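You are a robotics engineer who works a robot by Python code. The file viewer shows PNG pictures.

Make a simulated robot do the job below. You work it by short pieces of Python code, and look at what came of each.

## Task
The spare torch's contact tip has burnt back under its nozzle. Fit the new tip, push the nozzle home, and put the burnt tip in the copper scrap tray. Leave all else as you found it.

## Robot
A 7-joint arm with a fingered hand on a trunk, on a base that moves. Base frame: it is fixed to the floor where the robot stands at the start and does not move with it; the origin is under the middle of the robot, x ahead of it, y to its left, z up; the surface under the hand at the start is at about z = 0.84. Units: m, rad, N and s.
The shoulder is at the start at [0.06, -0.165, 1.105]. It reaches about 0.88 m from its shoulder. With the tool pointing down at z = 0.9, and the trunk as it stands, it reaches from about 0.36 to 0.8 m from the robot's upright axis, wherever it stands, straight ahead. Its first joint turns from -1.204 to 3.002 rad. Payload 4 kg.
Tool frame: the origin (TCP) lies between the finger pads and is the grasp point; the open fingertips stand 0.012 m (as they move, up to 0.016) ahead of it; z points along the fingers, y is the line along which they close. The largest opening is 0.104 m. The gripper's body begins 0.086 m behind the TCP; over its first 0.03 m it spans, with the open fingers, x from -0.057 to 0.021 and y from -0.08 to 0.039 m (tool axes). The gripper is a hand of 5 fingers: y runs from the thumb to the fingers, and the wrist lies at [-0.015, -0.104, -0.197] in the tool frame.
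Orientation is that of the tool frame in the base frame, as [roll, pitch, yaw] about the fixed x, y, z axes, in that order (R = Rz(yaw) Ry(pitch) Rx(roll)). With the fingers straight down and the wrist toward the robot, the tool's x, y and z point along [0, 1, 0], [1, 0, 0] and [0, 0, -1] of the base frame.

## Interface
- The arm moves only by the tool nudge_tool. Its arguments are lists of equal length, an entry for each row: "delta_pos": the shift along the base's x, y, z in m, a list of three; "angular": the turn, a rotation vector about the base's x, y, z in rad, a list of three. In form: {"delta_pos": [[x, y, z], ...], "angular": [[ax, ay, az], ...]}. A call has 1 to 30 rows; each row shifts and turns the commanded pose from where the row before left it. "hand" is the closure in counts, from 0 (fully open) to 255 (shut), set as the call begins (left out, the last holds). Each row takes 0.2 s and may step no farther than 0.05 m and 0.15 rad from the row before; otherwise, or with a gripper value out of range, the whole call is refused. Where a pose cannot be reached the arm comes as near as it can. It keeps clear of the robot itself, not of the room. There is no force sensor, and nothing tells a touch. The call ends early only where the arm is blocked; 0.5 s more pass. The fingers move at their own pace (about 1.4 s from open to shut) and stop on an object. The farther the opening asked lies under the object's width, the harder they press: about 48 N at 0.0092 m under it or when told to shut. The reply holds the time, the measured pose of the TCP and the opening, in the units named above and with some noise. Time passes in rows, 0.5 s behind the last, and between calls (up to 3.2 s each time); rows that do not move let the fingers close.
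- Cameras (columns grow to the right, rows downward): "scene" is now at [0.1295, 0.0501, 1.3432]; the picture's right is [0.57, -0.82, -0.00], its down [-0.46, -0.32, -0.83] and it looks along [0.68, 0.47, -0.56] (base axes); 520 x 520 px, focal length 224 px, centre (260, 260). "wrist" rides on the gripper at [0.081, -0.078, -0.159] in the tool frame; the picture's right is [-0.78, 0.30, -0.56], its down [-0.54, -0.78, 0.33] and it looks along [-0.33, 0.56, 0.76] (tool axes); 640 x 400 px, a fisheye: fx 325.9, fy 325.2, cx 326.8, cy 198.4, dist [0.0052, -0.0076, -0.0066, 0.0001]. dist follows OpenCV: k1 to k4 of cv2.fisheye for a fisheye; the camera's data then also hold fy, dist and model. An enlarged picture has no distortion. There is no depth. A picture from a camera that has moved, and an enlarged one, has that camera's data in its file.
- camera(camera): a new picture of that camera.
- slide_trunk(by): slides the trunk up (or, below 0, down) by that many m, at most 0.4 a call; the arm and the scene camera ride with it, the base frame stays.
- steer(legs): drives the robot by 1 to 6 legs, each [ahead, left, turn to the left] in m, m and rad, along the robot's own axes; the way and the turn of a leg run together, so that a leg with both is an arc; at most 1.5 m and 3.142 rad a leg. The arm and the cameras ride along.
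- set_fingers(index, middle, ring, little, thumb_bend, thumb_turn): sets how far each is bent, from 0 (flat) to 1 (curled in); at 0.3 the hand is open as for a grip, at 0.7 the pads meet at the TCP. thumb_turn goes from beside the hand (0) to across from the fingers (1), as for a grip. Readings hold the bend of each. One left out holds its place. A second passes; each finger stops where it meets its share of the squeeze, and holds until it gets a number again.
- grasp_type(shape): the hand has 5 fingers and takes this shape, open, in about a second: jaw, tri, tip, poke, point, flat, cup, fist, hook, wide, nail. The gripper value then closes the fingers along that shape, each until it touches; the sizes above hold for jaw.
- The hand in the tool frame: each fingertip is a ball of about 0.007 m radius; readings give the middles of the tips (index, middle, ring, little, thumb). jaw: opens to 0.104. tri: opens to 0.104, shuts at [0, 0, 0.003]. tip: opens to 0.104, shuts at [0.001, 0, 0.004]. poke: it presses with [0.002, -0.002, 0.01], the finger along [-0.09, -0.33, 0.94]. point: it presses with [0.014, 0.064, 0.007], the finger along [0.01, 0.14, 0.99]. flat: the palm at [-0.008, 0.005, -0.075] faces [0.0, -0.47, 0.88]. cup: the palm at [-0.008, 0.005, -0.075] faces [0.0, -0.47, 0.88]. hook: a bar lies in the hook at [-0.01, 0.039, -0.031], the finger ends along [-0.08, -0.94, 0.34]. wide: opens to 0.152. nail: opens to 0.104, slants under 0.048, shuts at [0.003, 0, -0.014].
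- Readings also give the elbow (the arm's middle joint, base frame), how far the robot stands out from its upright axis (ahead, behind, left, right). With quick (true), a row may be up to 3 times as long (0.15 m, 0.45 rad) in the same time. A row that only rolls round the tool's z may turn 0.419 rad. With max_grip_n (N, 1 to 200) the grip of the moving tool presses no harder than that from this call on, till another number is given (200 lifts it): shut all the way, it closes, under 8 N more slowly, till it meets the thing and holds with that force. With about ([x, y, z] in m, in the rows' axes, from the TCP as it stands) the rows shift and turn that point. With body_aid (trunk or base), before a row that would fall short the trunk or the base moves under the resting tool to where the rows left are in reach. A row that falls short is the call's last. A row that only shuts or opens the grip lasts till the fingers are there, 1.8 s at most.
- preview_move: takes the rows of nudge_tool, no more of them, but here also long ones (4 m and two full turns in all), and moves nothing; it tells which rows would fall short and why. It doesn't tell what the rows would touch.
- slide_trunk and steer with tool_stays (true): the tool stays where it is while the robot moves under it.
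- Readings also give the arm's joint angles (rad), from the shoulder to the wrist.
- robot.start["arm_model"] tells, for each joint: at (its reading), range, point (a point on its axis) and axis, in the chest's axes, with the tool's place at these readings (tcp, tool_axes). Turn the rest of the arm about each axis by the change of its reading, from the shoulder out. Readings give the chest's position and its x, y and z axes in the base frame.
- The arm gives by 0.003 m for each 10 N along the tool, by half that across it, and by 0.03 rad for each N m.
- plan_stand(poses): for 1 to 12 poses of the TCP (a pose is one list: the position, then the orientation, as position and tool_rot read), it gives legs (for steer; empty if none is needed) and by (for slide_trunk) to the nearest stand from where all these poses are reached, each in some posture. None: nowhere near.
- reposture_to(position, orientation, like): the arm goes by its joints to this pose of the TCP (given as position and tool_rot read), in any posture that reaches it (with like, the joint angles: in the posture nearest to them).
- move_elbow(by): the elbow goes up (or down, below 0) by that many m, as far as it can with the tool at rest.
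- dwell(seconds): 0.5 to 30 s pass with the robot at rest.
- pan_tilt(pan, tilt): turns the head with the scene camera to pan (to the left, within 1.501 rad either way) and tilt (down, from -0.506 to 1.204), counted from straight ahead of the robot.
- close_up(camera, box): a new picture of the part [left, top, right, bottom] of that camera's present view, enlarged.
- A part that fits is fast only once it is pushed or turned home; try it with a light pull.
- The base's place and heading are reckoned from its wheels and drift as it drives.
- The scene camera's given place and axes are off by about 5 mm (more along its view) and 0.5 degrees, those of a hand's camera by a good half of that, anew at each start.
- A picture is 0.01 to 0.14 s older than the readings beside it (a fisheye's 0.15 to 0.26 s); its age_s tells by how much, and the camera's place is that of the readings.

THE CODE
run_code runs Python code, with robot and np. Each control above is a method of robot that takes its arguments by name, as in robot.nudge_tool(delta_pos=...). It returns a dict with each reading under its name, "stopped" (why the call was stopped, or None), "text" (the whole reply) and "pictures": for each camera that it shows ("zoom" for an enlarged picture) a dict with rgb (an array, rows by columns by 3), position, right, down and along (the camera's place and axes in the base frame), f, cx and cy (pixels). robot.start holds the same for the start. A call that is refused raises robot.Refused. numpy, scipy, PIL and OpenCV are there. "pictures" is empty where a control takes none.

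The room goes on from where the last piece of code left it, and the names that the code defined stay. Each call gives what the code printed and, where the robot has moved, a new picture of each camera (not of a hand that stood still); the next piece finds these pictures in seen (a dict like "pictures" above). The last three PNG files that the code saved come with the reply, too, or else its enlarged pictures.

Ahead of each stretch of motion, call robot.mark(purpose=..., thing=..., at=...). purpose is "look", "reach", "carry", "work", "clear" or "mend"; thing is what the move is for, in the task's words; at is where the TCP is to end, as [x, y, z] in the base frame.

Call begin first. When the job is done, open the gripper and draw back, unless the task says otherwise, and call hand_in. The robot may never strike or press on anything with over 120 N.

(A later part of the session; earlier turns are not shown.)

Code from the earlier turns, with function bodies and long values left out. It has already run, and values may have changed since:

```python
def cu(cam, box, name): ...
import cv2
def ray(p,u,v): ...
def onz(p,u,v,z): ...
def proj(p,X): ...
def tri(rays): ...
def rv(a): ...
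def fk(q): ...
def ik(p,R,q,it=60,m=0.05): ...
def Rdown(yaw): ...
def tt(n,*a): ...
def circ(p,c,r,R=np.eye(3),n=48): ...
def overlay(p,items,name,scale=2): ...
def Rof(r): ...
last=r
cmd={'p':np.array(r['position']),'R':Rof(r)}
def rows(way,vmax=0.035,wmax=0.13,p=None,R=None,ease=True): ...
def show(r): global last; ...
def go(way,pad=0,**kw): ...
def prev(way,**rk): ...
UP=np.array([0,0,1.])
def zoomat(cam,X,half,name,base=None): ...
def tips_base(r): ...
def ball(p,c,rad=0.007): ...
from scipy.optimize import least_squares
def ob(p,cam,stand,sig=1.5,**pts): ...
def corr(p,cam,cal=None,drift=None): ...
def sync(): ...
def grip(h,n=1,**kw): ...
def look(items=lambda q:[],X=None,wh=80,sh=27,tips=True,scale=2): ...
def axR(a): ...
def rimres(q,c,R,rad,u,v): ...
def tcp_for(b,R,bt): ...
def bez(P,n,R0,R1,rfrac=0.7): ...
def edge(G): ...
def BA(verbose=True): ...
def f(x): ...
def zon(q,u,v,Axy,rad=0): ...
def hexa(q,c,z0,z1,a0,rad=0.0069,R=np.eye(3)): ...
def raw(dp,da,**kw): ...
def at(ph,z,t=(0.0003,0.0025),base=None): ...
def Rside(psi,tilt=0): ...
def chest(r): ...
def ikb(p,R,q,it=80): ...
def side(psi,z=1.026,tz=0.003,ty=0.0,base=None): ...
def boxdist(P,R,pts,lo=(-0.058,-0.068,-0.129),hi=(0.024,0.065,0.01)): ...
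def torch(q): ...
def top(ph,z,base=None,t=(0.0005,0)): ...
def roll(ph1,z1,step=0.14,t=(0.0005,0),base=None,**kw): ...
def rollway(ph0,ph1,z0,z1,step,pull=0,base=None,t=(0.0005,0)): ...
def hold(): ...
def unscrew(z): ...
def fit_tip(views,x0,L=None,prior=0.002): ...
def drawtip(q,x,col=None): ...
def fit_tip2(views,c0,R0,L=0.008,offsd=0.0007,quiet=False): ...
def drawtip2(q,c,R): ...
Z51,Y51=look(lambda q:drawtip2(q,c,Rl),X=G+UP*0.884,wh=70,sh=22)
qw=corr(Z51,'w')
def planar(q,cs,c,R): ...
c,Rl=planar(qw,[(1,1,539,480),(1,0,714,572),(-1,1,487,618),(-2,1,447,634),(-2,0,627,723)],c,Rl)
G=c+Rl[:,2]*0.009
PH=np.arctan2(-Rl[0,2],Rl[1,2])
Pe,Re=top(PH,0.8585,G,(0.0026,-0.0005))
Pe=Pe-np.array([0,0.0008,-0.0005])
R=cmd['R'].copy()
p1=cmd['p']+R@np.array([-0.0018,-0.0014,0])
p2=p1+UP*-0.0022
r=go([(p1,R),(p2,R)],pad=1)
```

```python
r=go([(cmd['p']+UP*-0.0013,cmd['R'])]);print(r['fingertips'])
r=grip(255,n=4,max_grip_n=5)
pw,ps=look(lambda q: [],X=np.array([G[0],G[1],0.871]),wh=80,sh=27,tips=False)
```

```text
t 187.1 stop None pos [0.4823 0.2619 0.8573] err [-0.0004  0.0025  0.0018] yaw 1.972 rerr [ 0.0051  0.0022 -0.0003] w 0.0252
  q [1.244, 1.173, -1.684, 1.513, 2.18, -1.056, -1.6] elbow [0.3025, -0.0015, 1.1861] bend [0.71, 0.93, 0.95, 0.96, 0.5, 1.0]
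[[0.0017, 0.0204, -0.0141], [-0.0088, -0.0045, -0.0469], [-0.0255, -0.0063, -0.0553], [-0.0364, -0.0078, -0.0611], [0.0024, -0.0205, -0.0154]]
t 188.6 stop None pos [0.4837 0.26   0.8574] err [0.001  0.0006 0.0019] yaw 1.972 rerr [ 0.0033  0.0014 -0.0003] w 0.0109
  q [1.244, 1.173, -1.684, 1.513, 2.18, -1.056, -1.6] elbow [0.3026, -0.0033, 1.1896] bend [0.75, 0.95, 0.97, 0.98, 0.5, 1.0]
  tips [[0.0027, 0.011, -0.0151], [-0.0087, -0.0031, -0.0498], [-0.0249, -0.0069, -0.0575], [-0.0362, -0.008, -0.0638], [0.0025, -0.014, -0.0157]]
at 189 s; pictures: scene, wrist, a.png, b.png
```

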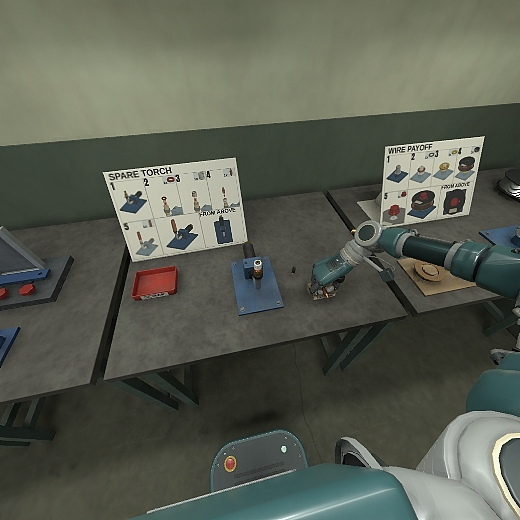

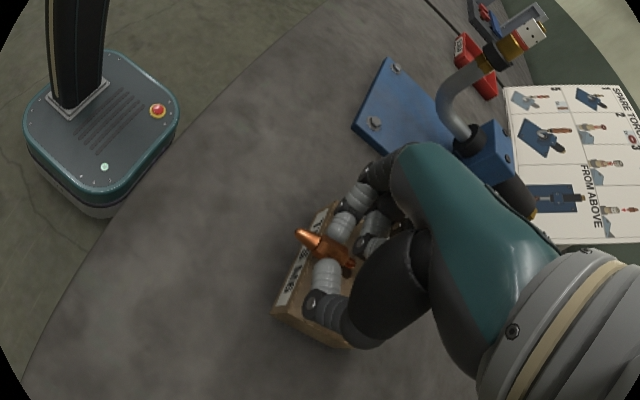

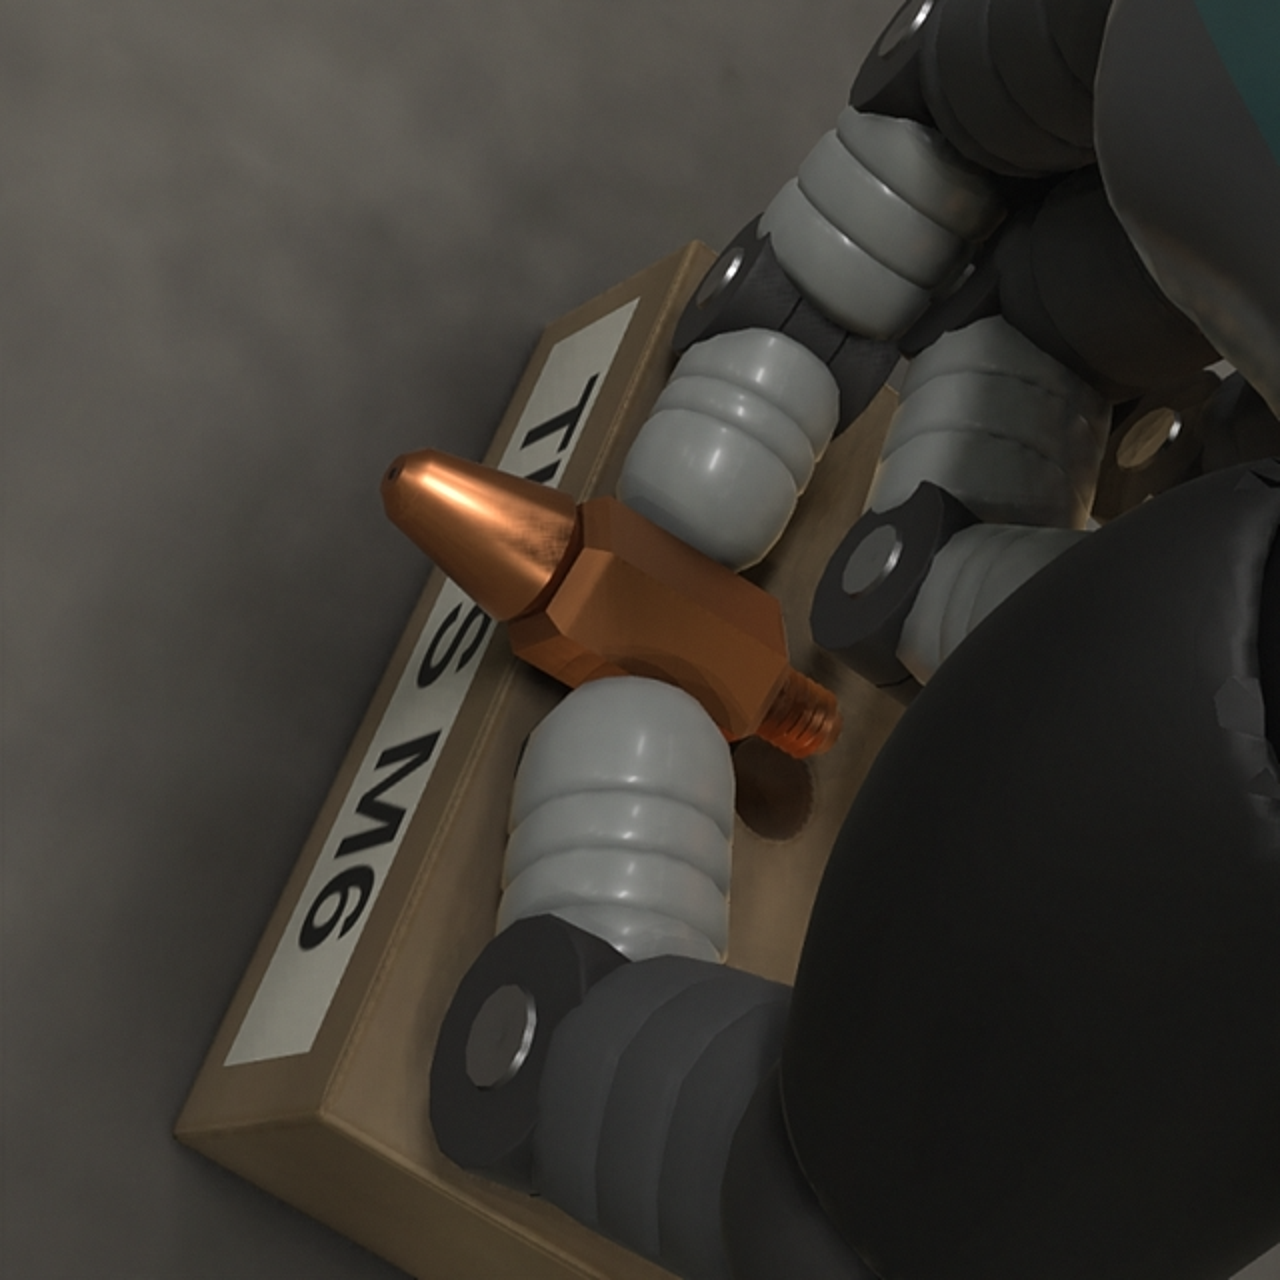

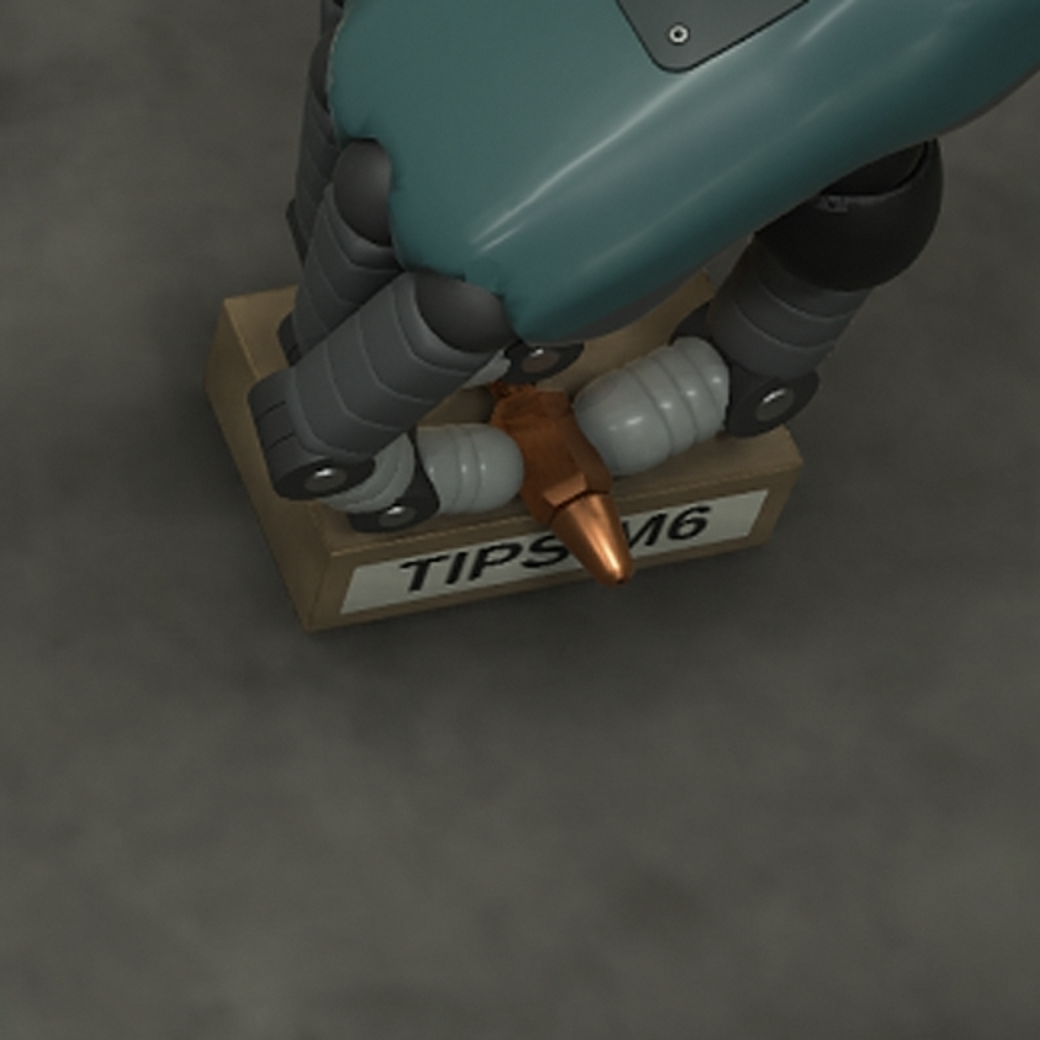

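```python
r=go([(cmd['p']+UP*0.003,cmd['R']),(cmd['p']+UP*0.008,cmd['R'])],pad=2);print(r['fingertips'])
pw,ps=look(lambda q: [],X=np.array([G[0]+0.003,G[1],0.877]),wh=80,sh=27,tips=False)
```

```text
t 189.7 stop None pos [0.483  0.2604 0.8625] err [ 0.0003  0.001  -0.001 ] yaw 1.974 rerr [0.0033 0.0014 0.0017] w 0.0066
  q [1.253, 1.178, -1.679, 1.524, 2.175, -1.065, -1.59] elbow [0.3013, -0.0019, 1.1875] bend [0.75, 1.0, 1.0, 1.0, 0.5, 1.0]
[[0.0042, 0.0093, -0.0133], [-0.0087, -0.0027, -0.0567], [-0.0249, -0.0062, -0.0631], [-0.0374, -0.0061, -0.0697], [0.0034, -0.0137, -0.0149]]
at 190 s; pictures: scene, wrist, a.png, b.png
```

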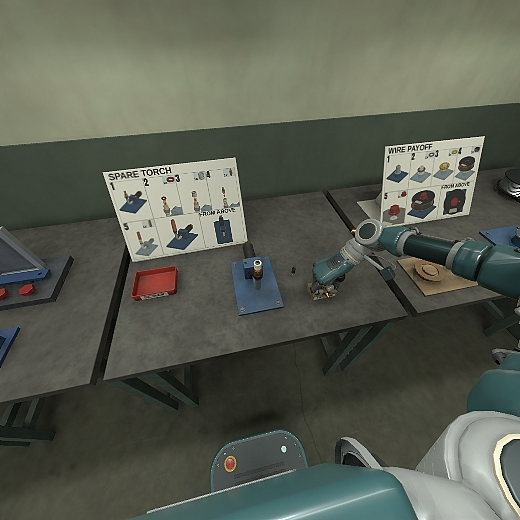

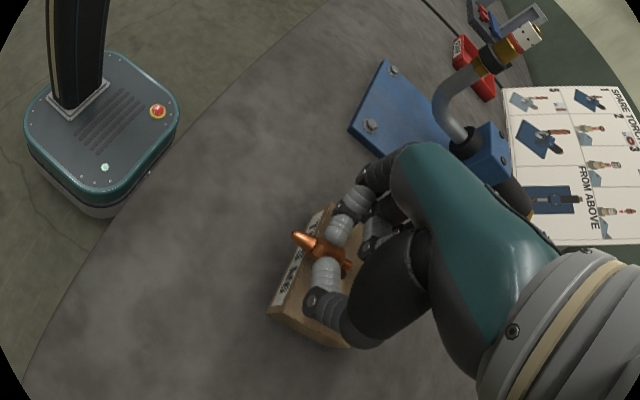

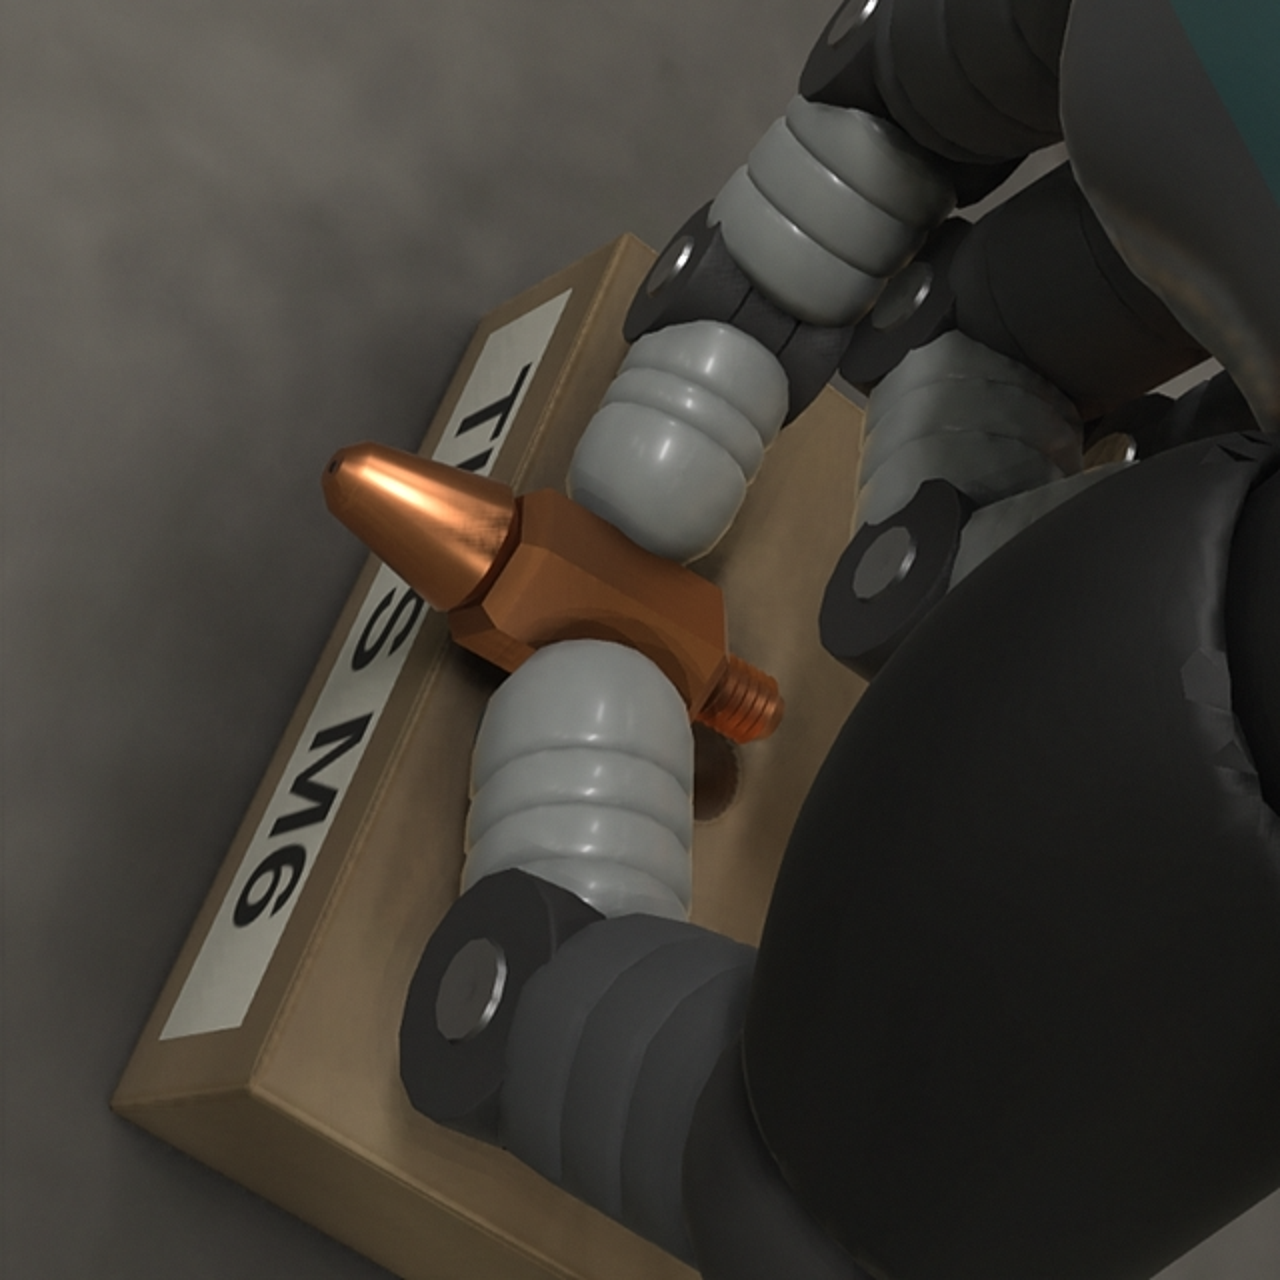

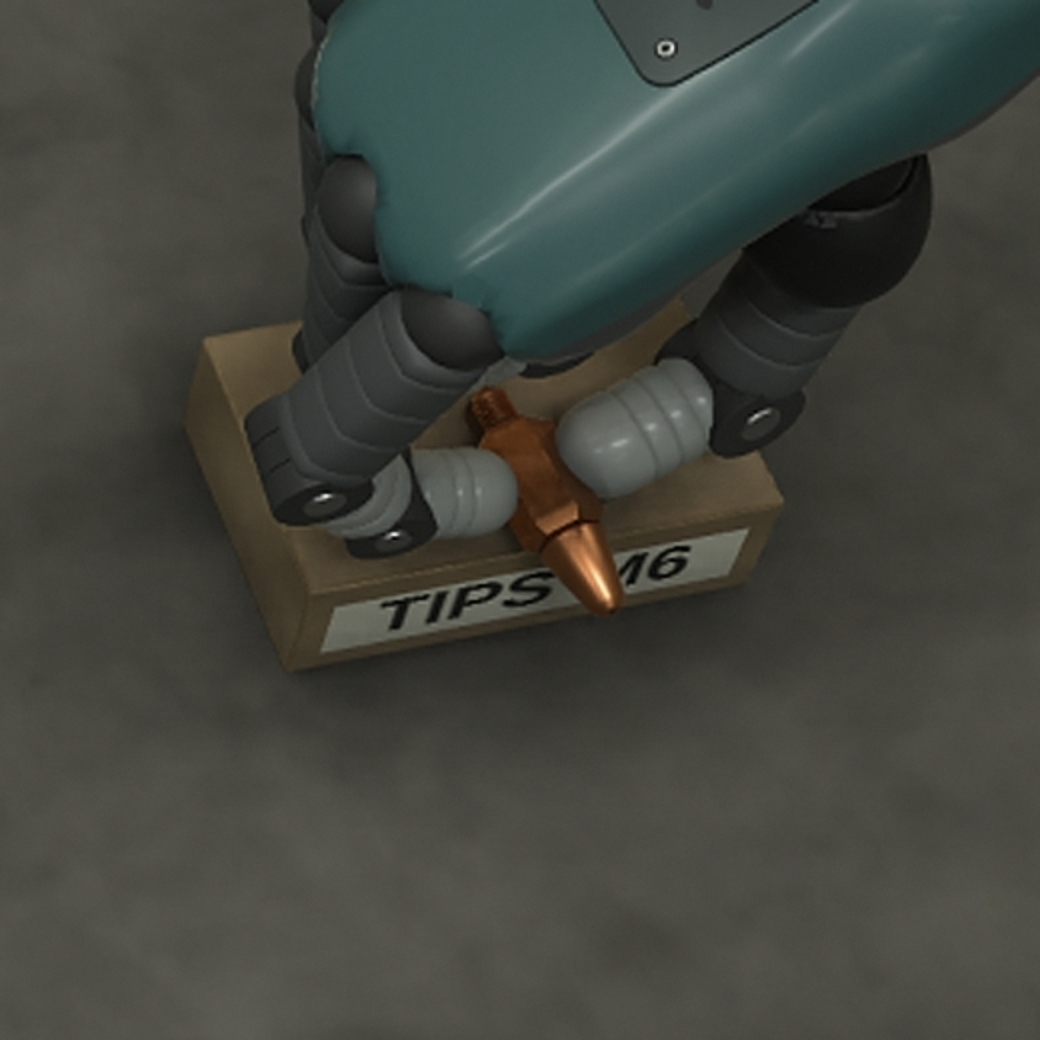

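```python
pw0,ps0=pw,ps
Xn=np.array([G[0]+0.003,G[1],0.877])
pw,ps=look(lambda q: [],X=Xn,wh=80,sh=27,tips=False)
print(np.abs(pw['rgb'].astype(int)-pw0['rgb'].astype(int)).mean(), np.abs(ps['rgb'].astype(int)-ps0['rgb'].astype(int)).mean())
r=robot.camera(camera='wrist');print(r['text'])
```

```text
1.2969921875 0.7999531558185404
taken
at 190 s; pictures: a.png, b.png
```

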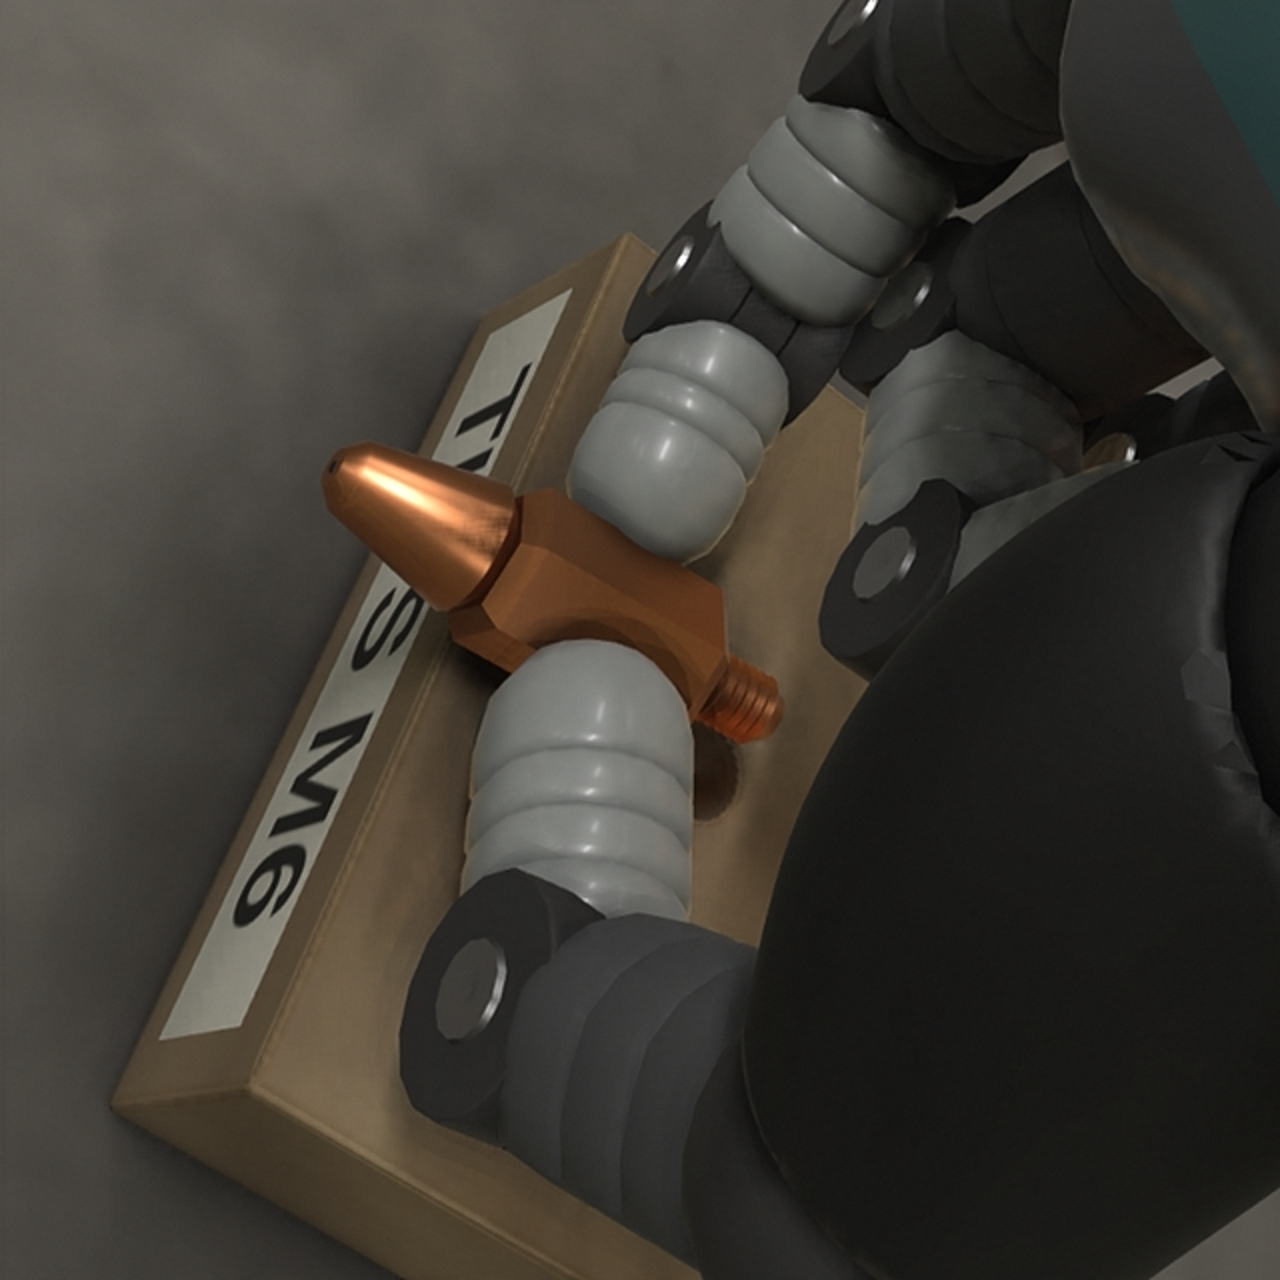

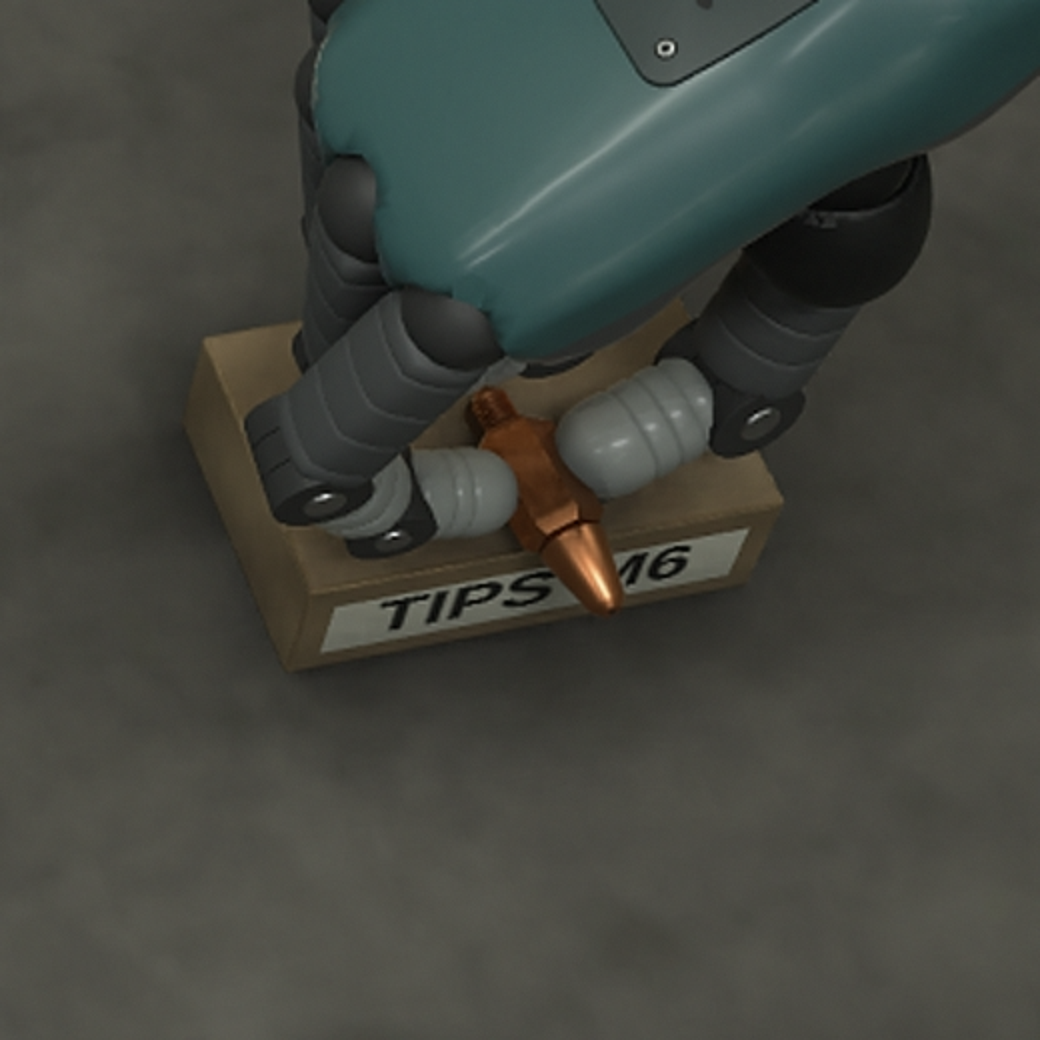

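```python
qw,qs=corr(pw,'w'),corr(ps,'s')
def T2(a,b): return tri([(qw,a[0]/2,a[1]/2),(qs,b[0]/2,b[1]/2)])
for nm,a,b in [('blk front-left top',(630,233),(305,592)),('blk front-right top',(250,1088),(783,502)),('nose',(335,466),(607,611)),('hex top nose side',(522,545),(556,517))]:
    try: print(nm,T2(a,b))
    except Exception as e: print(e)
print(tips_base(last))
p=zoomat('wrist',np.array([0.4815,0.2605,0.872]),35,'a.png')
p=zoomat('scene',np.array([0.4815,0.2605,0.872]),12,'b.png')
```

```text
too many values to unpack (expected 2)
too many values to unpack (expected 2)
too many values to unpack (expected 2)
too many values to unpack (expected 2)
[[0.4755 0.2673 0.8758]
 [0.4921 0.2611 0.9192]
 [0.5084 0.2643 0.9256]
 [0.5199 0.2692 0.9322]
 [0.4853 0.2464 0.8774]]
at 190 s; pictures: a.png, b.png
```

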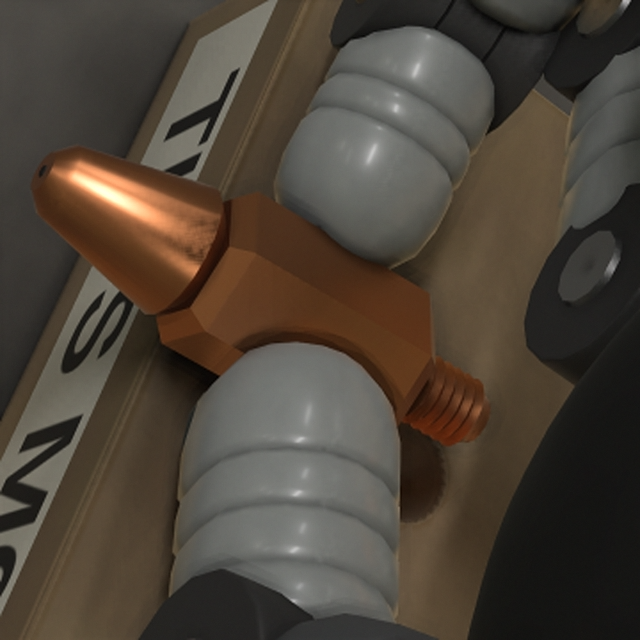

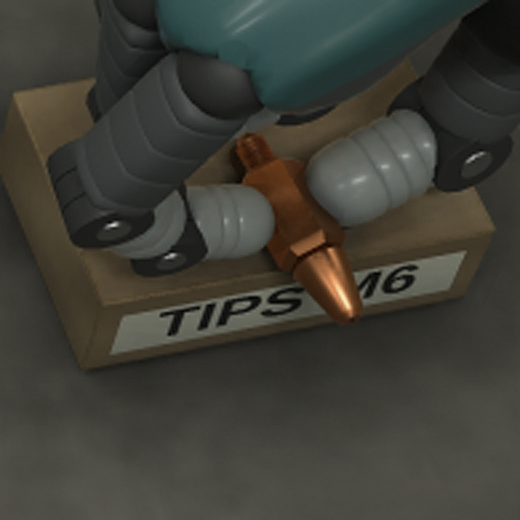

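```python
def T2(a,b,qa=None,qb=None): return tri([ray(qa or qw,a[0]/2,a[1]/2),ray(qb or qs,b[0]/2,b[1]/2)])
for nm,a,b in [('blk front-left top',(630,233),(305,592)),('blk front-right top',(250,1088),(783,502)),('nose',(335,466),(607,611)),('hex top nose side',(522,545),(556,517)),('stub top end',(778,685),(486,392))]:
    print(nm,T2(a,b))
# model of lying tip raised by dz: overlays
for q,nm in ((qw,'a.png'),(qs,'b.png')):
    overlay(q,drawtip2(q,c+np.array([0.0015,0.0,0.0]),Rl),nm,2)
```

```text
blk front-left top (array([0.4617, 0.2919, 0.8646]), [np.float64(0.0003758412136724504), np.float64(0.0003758412136724174)])
blk front-right top (array([0.488 , 0.2165, 0.8657]), [np.float64(0.0003676093084616028), np.float64(0.00036760930846156984)])
nose (array([0.4585, 0.2475, 0.8738]), [np.float64(0.00042341868420739864), np.float64(0.00042341868420759)])
hex top nose side (array([0.4725, 0.2549, 0.8764]), [np.float64(0.0008381187675070208), np.float64(0.0008381187675068315)])
stub top end (array([0.4945, 0.2652, 0.8773]), [np.float64(0.00045925954594275525), np.float64(0.00045925954594283993)])
at 190 s; pictures: a.png, b.png
```

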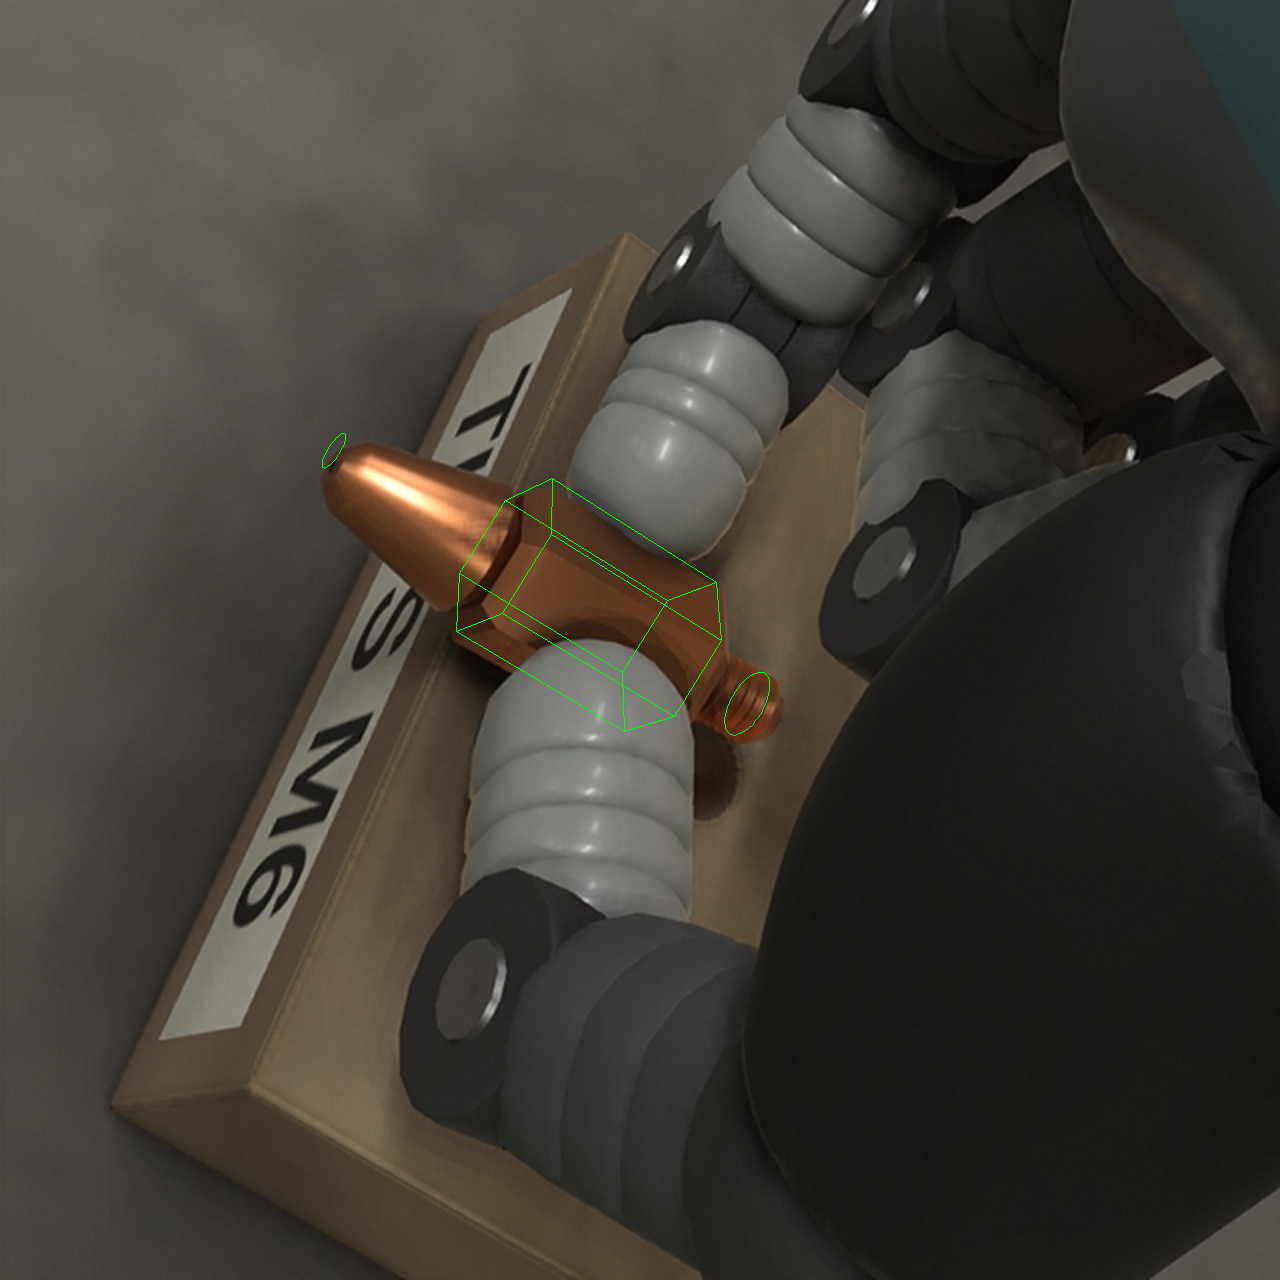

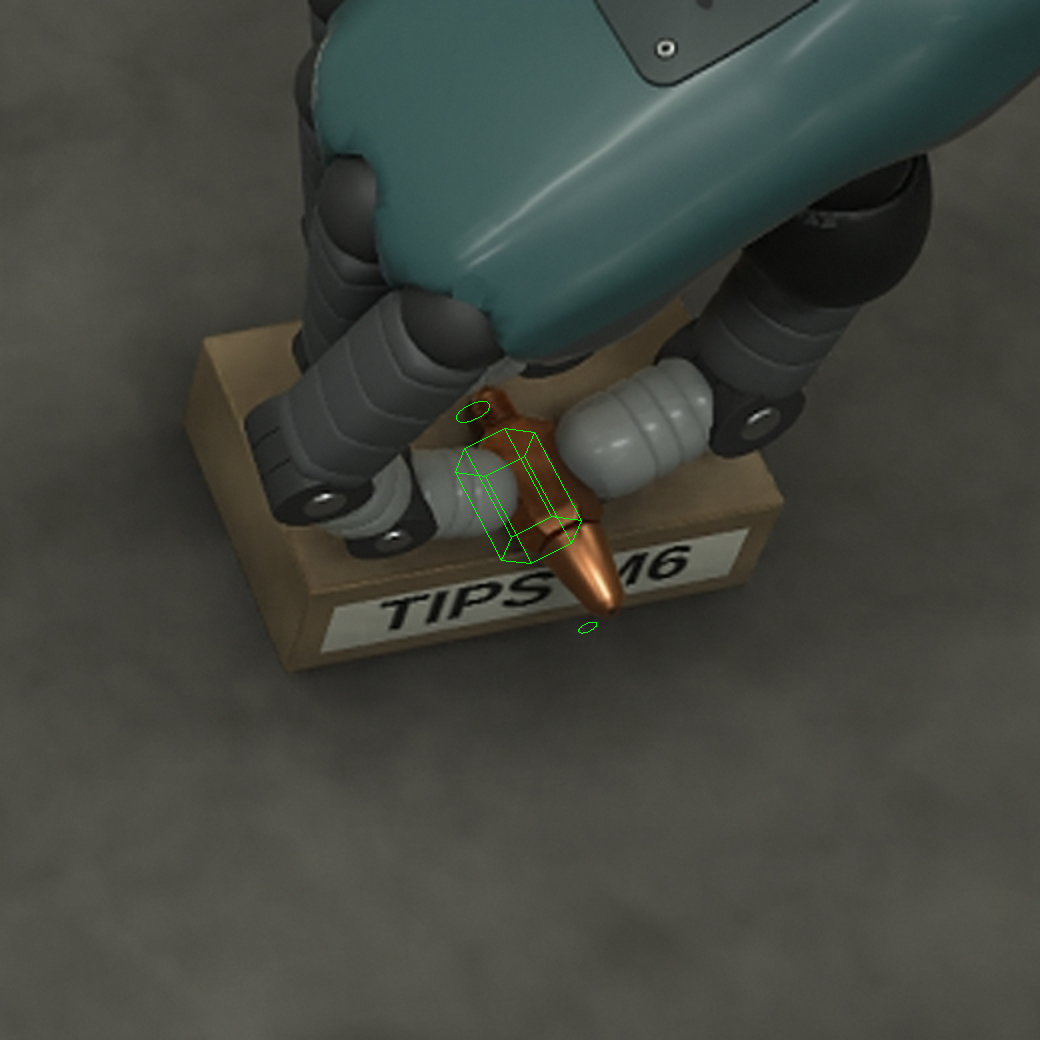

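```python
box=None
bw=robot.camera(camera='wrist')['pictures']['wrist']
u,v=proj(bw,np.array([0.4815,0.2605,0.872]));BOXW=[int(u-40),int(v-40),int(u+40),int(v+40)];print(BOXW)
W0=cu('wrist',BOXW,'a.png')
r=robot.dwell(seconds=1.0);show(r);print(r['fingertips'])
W1=cu('wrist',BOXW,'b.png')
def shift(a,b,box):
    x0,y0,x1,y1=box
    ga=cv2.cvtColor(a['rgb'],cv2.COLOR_RGB2GRAY).astype(np.float32);gb=cv2.cvtColor(b['rgb'],cv2.COLOR_RGB2GRAY).astype(np.float32)
    m=cv2.matchTemplate(gb,ga[y0:y1,x0:x1],cv2.TM_CCOEFF_NORMED);_,s,_,l=cv2.minMaxLoc(m)
    return l[0]-x0,l[1]-y0,round(s,3)
print('nose',shift(W0,W1,(60,160,240,330)),'stub',shift(W0,W1,(400,340,490,440)))
```

```text
[289, 212, 369, 292]
t 190.7 stop None pos [0.4829 0.2604 0.8623] err [ 0.0002  0.001  -0.0012] yaw 1.974 rerr [0.0033 0.0014 0.0017] w 0.0064
  q [1.253, 1.178, -1.681, 1.524, 2.175, -1.065, -1.59] elbow [0.3013, -0.0019, 1.1875] bend [0.75, 1.0, 1.0, 1.0, 0.5, 1.0]
[[0.0042, 0.0093, -0.0133], [-0.0087, -0.0027, -0.0567], [-0.0264, -0.004, -0.0635], [-0.0374, -0.0061, -0.0697], [0.0032, -0.0129, -0.0151]]
nose (-10, 12, 0.904) stub (1, -18, 0.652)
at 191 s; pictures: scene, wrist, a.png, b.png
```

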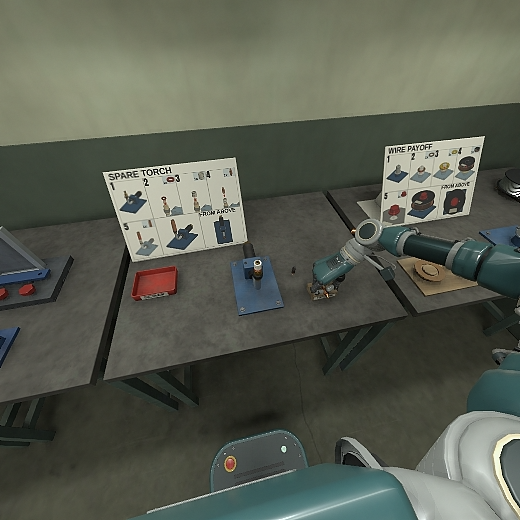

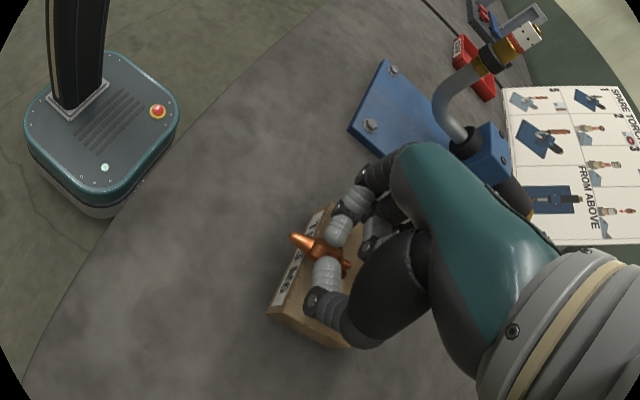

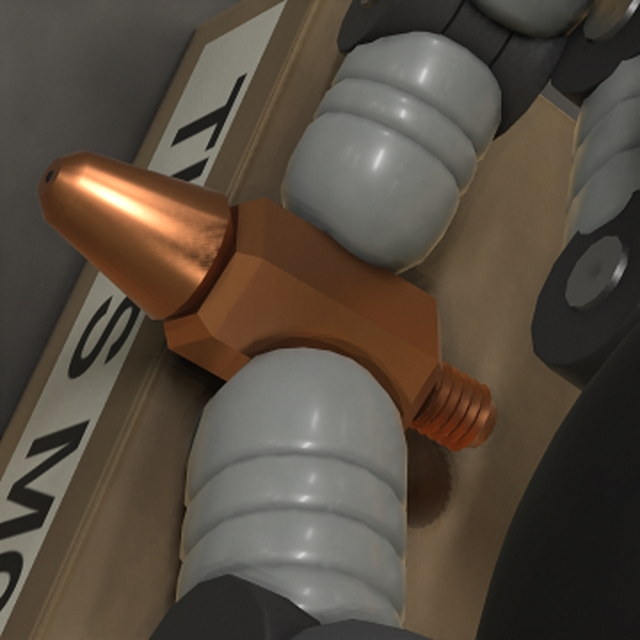

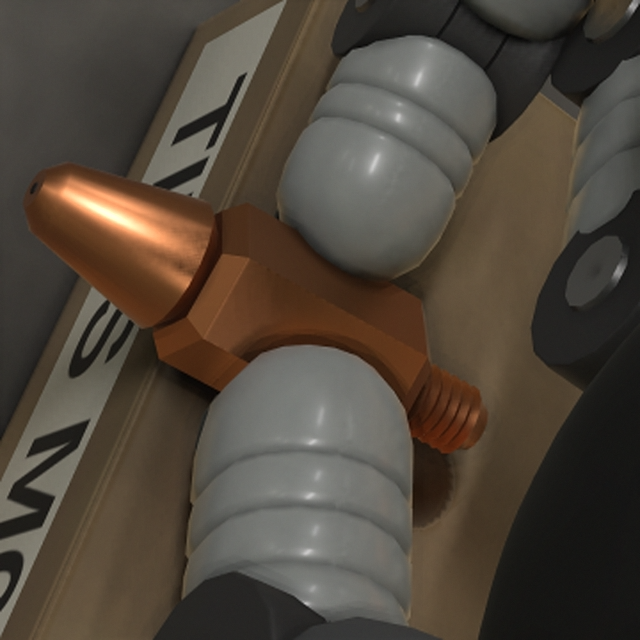

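```python
NB=np.array([0.944,0.329,0]);NB/=np.linalg.norm(NB);EDGE=NB@np.array([0.4617,0.2919,0])
m=np.array([0.0037,-0.0018,0])
R0=cmd['R'].copy();ph0=np.arctan2(R0[1,1],R0[0,1]);ph1=np.radians(18)
P0=cmd['p']+R0@m
meas=np.array(last['position'])+Rof(last)@m
print('d now',NB@meas-EDGE,'cmd',NB@P0-EDGE)
P1=P0+NB*(0.0040-(NB@meas-EDGE))+UP*-0.001
way=[]
for k in range(1,13):
    Rk=Rdown(ph0+(ph1-ph0)*k/12);Pk=P0+(P1-P0)*k/12;Pk[2]=P0[2]-0.001*min(1,k/2)
    way.append((Pk-Rk@m,Rk,0.05))
dp,da,_,_=rows(way,wmax=0.145)
print(len(dp),robot.preview_move(delta_pos=dp,angular=da)['text'])
# later poses: tilted regrasp
def Rtilt(ph,al):
    R=Rdown(ph);return rv(R[:,0]*-al)@R
Rt=Rtilt(ph1,np.radians(30));print(Rt)
```

```text
d now 0.0060836538875793655 cmd 0.005531568743485815
12 every row is in reach
fingertips at the last pose, as now bent (base frame): [[0.488, 0.26, 0.875], [0.481, 0.244, 0.919], [0.484, 0.227, 0.926], [0.487, 0.216, 0.932], [0.468, 0.252, 0.877]]
[[-0.309   0.8236  0.4755]
 [ 0.9511  0.2676  0.1545]
 [-0.      0.5    -0.866 ]]
at 191 s; pictures: scene, wrist
```

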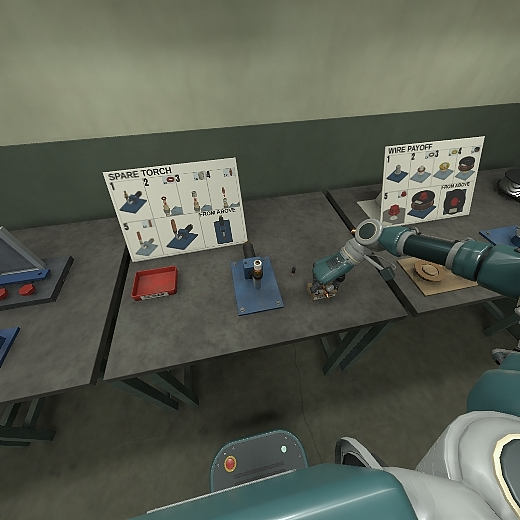

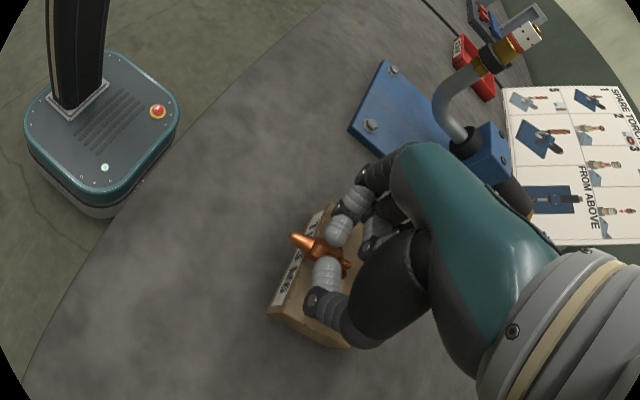

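```python
Pt=P1.copy();Pt[2]=0.871
w2=way+[(Pt+UP*0.035,Rt,0.2),(Pt,Rt,0.2),(Pt+UP*0.06,Rt,0.2),(side(np.radians(120),z=1.05)[0],Rside(np.radians(120)),0.3)]
dp,da,_,_=rows(w2,wmax=1.0)
print(len(dp),robot.preview_move(delta_pos=dp,angular=da)['text'])
```

```text
17 every row is in reach
fingertips at the last pose, as now bent (base frame): [[0.466, 0.449, 1.053], [0.478, 0.405, 1.041], [0.479, 0.398, 1.024], [0.481, 0.392, 1.013], [0.448, 0.436, 1.053]]
at 191 s; pictures: scene, wrist
```

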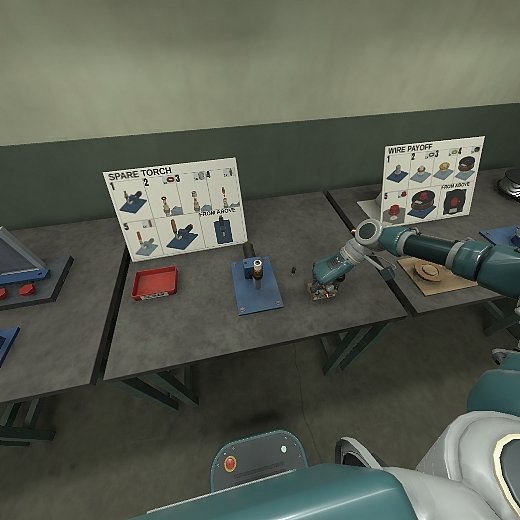

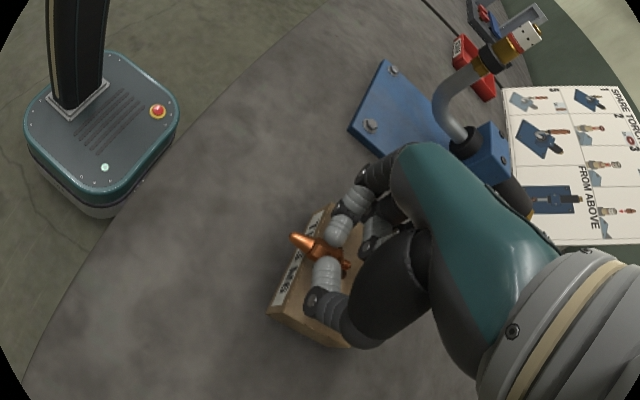

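```python
P1=P0+NB*(0.0052-(NB@meas-EDGE))+UP*-0.001
way=[]
for k in range(1,13):
    Rk=Rdown(ph0+(ph1-ph0)*k/12);Pk=P0+(P1-P0)*k/12;Pk[2]=P0[2]-0.0012*min(1,k/2)
    way.append((Pk-Rk@m,Rk,0.05))
robot.mark(purpose='mend',thing='new tip',at=[float(x) for x in way[-1][0]])
r=go(way,pad=2,wmax=0.145,max_grip_n=3);print(r['fingertips'])
Xn=np.array([P1[0],P1[1],0.871])
pw,ps=look(lambda q: [],X=Xn,wh=80,sh=27,tips=False)
```

```text
t 193.6 stop None pos [0.4831 0.253  0.8617] err [ 0.0011 -0.0001 -0.0006] yaw 0.311 rerr [-0.0014 -0.0021 -0.003 ] w 0.0067
  q [1.066, 1.36, -1.635, 2.079, 0.504, -0.801, 1.229] elbow [0.2514, -0.0428, 1.1955] bend [0.75, 0.97, 0.99, 1.0, 0.5, 1.0]
[[0.0039, 0.0096, -0.0145], [-0.0075, -0.004, -0.0539], [-0.0249, -0.0061, -0.0605], [-0.0361, -0.007, -0.0673], [0.0032, -0.0129, -0.0151]]
at 194 s; pictures: scene, wrist, a.png, b.png
```

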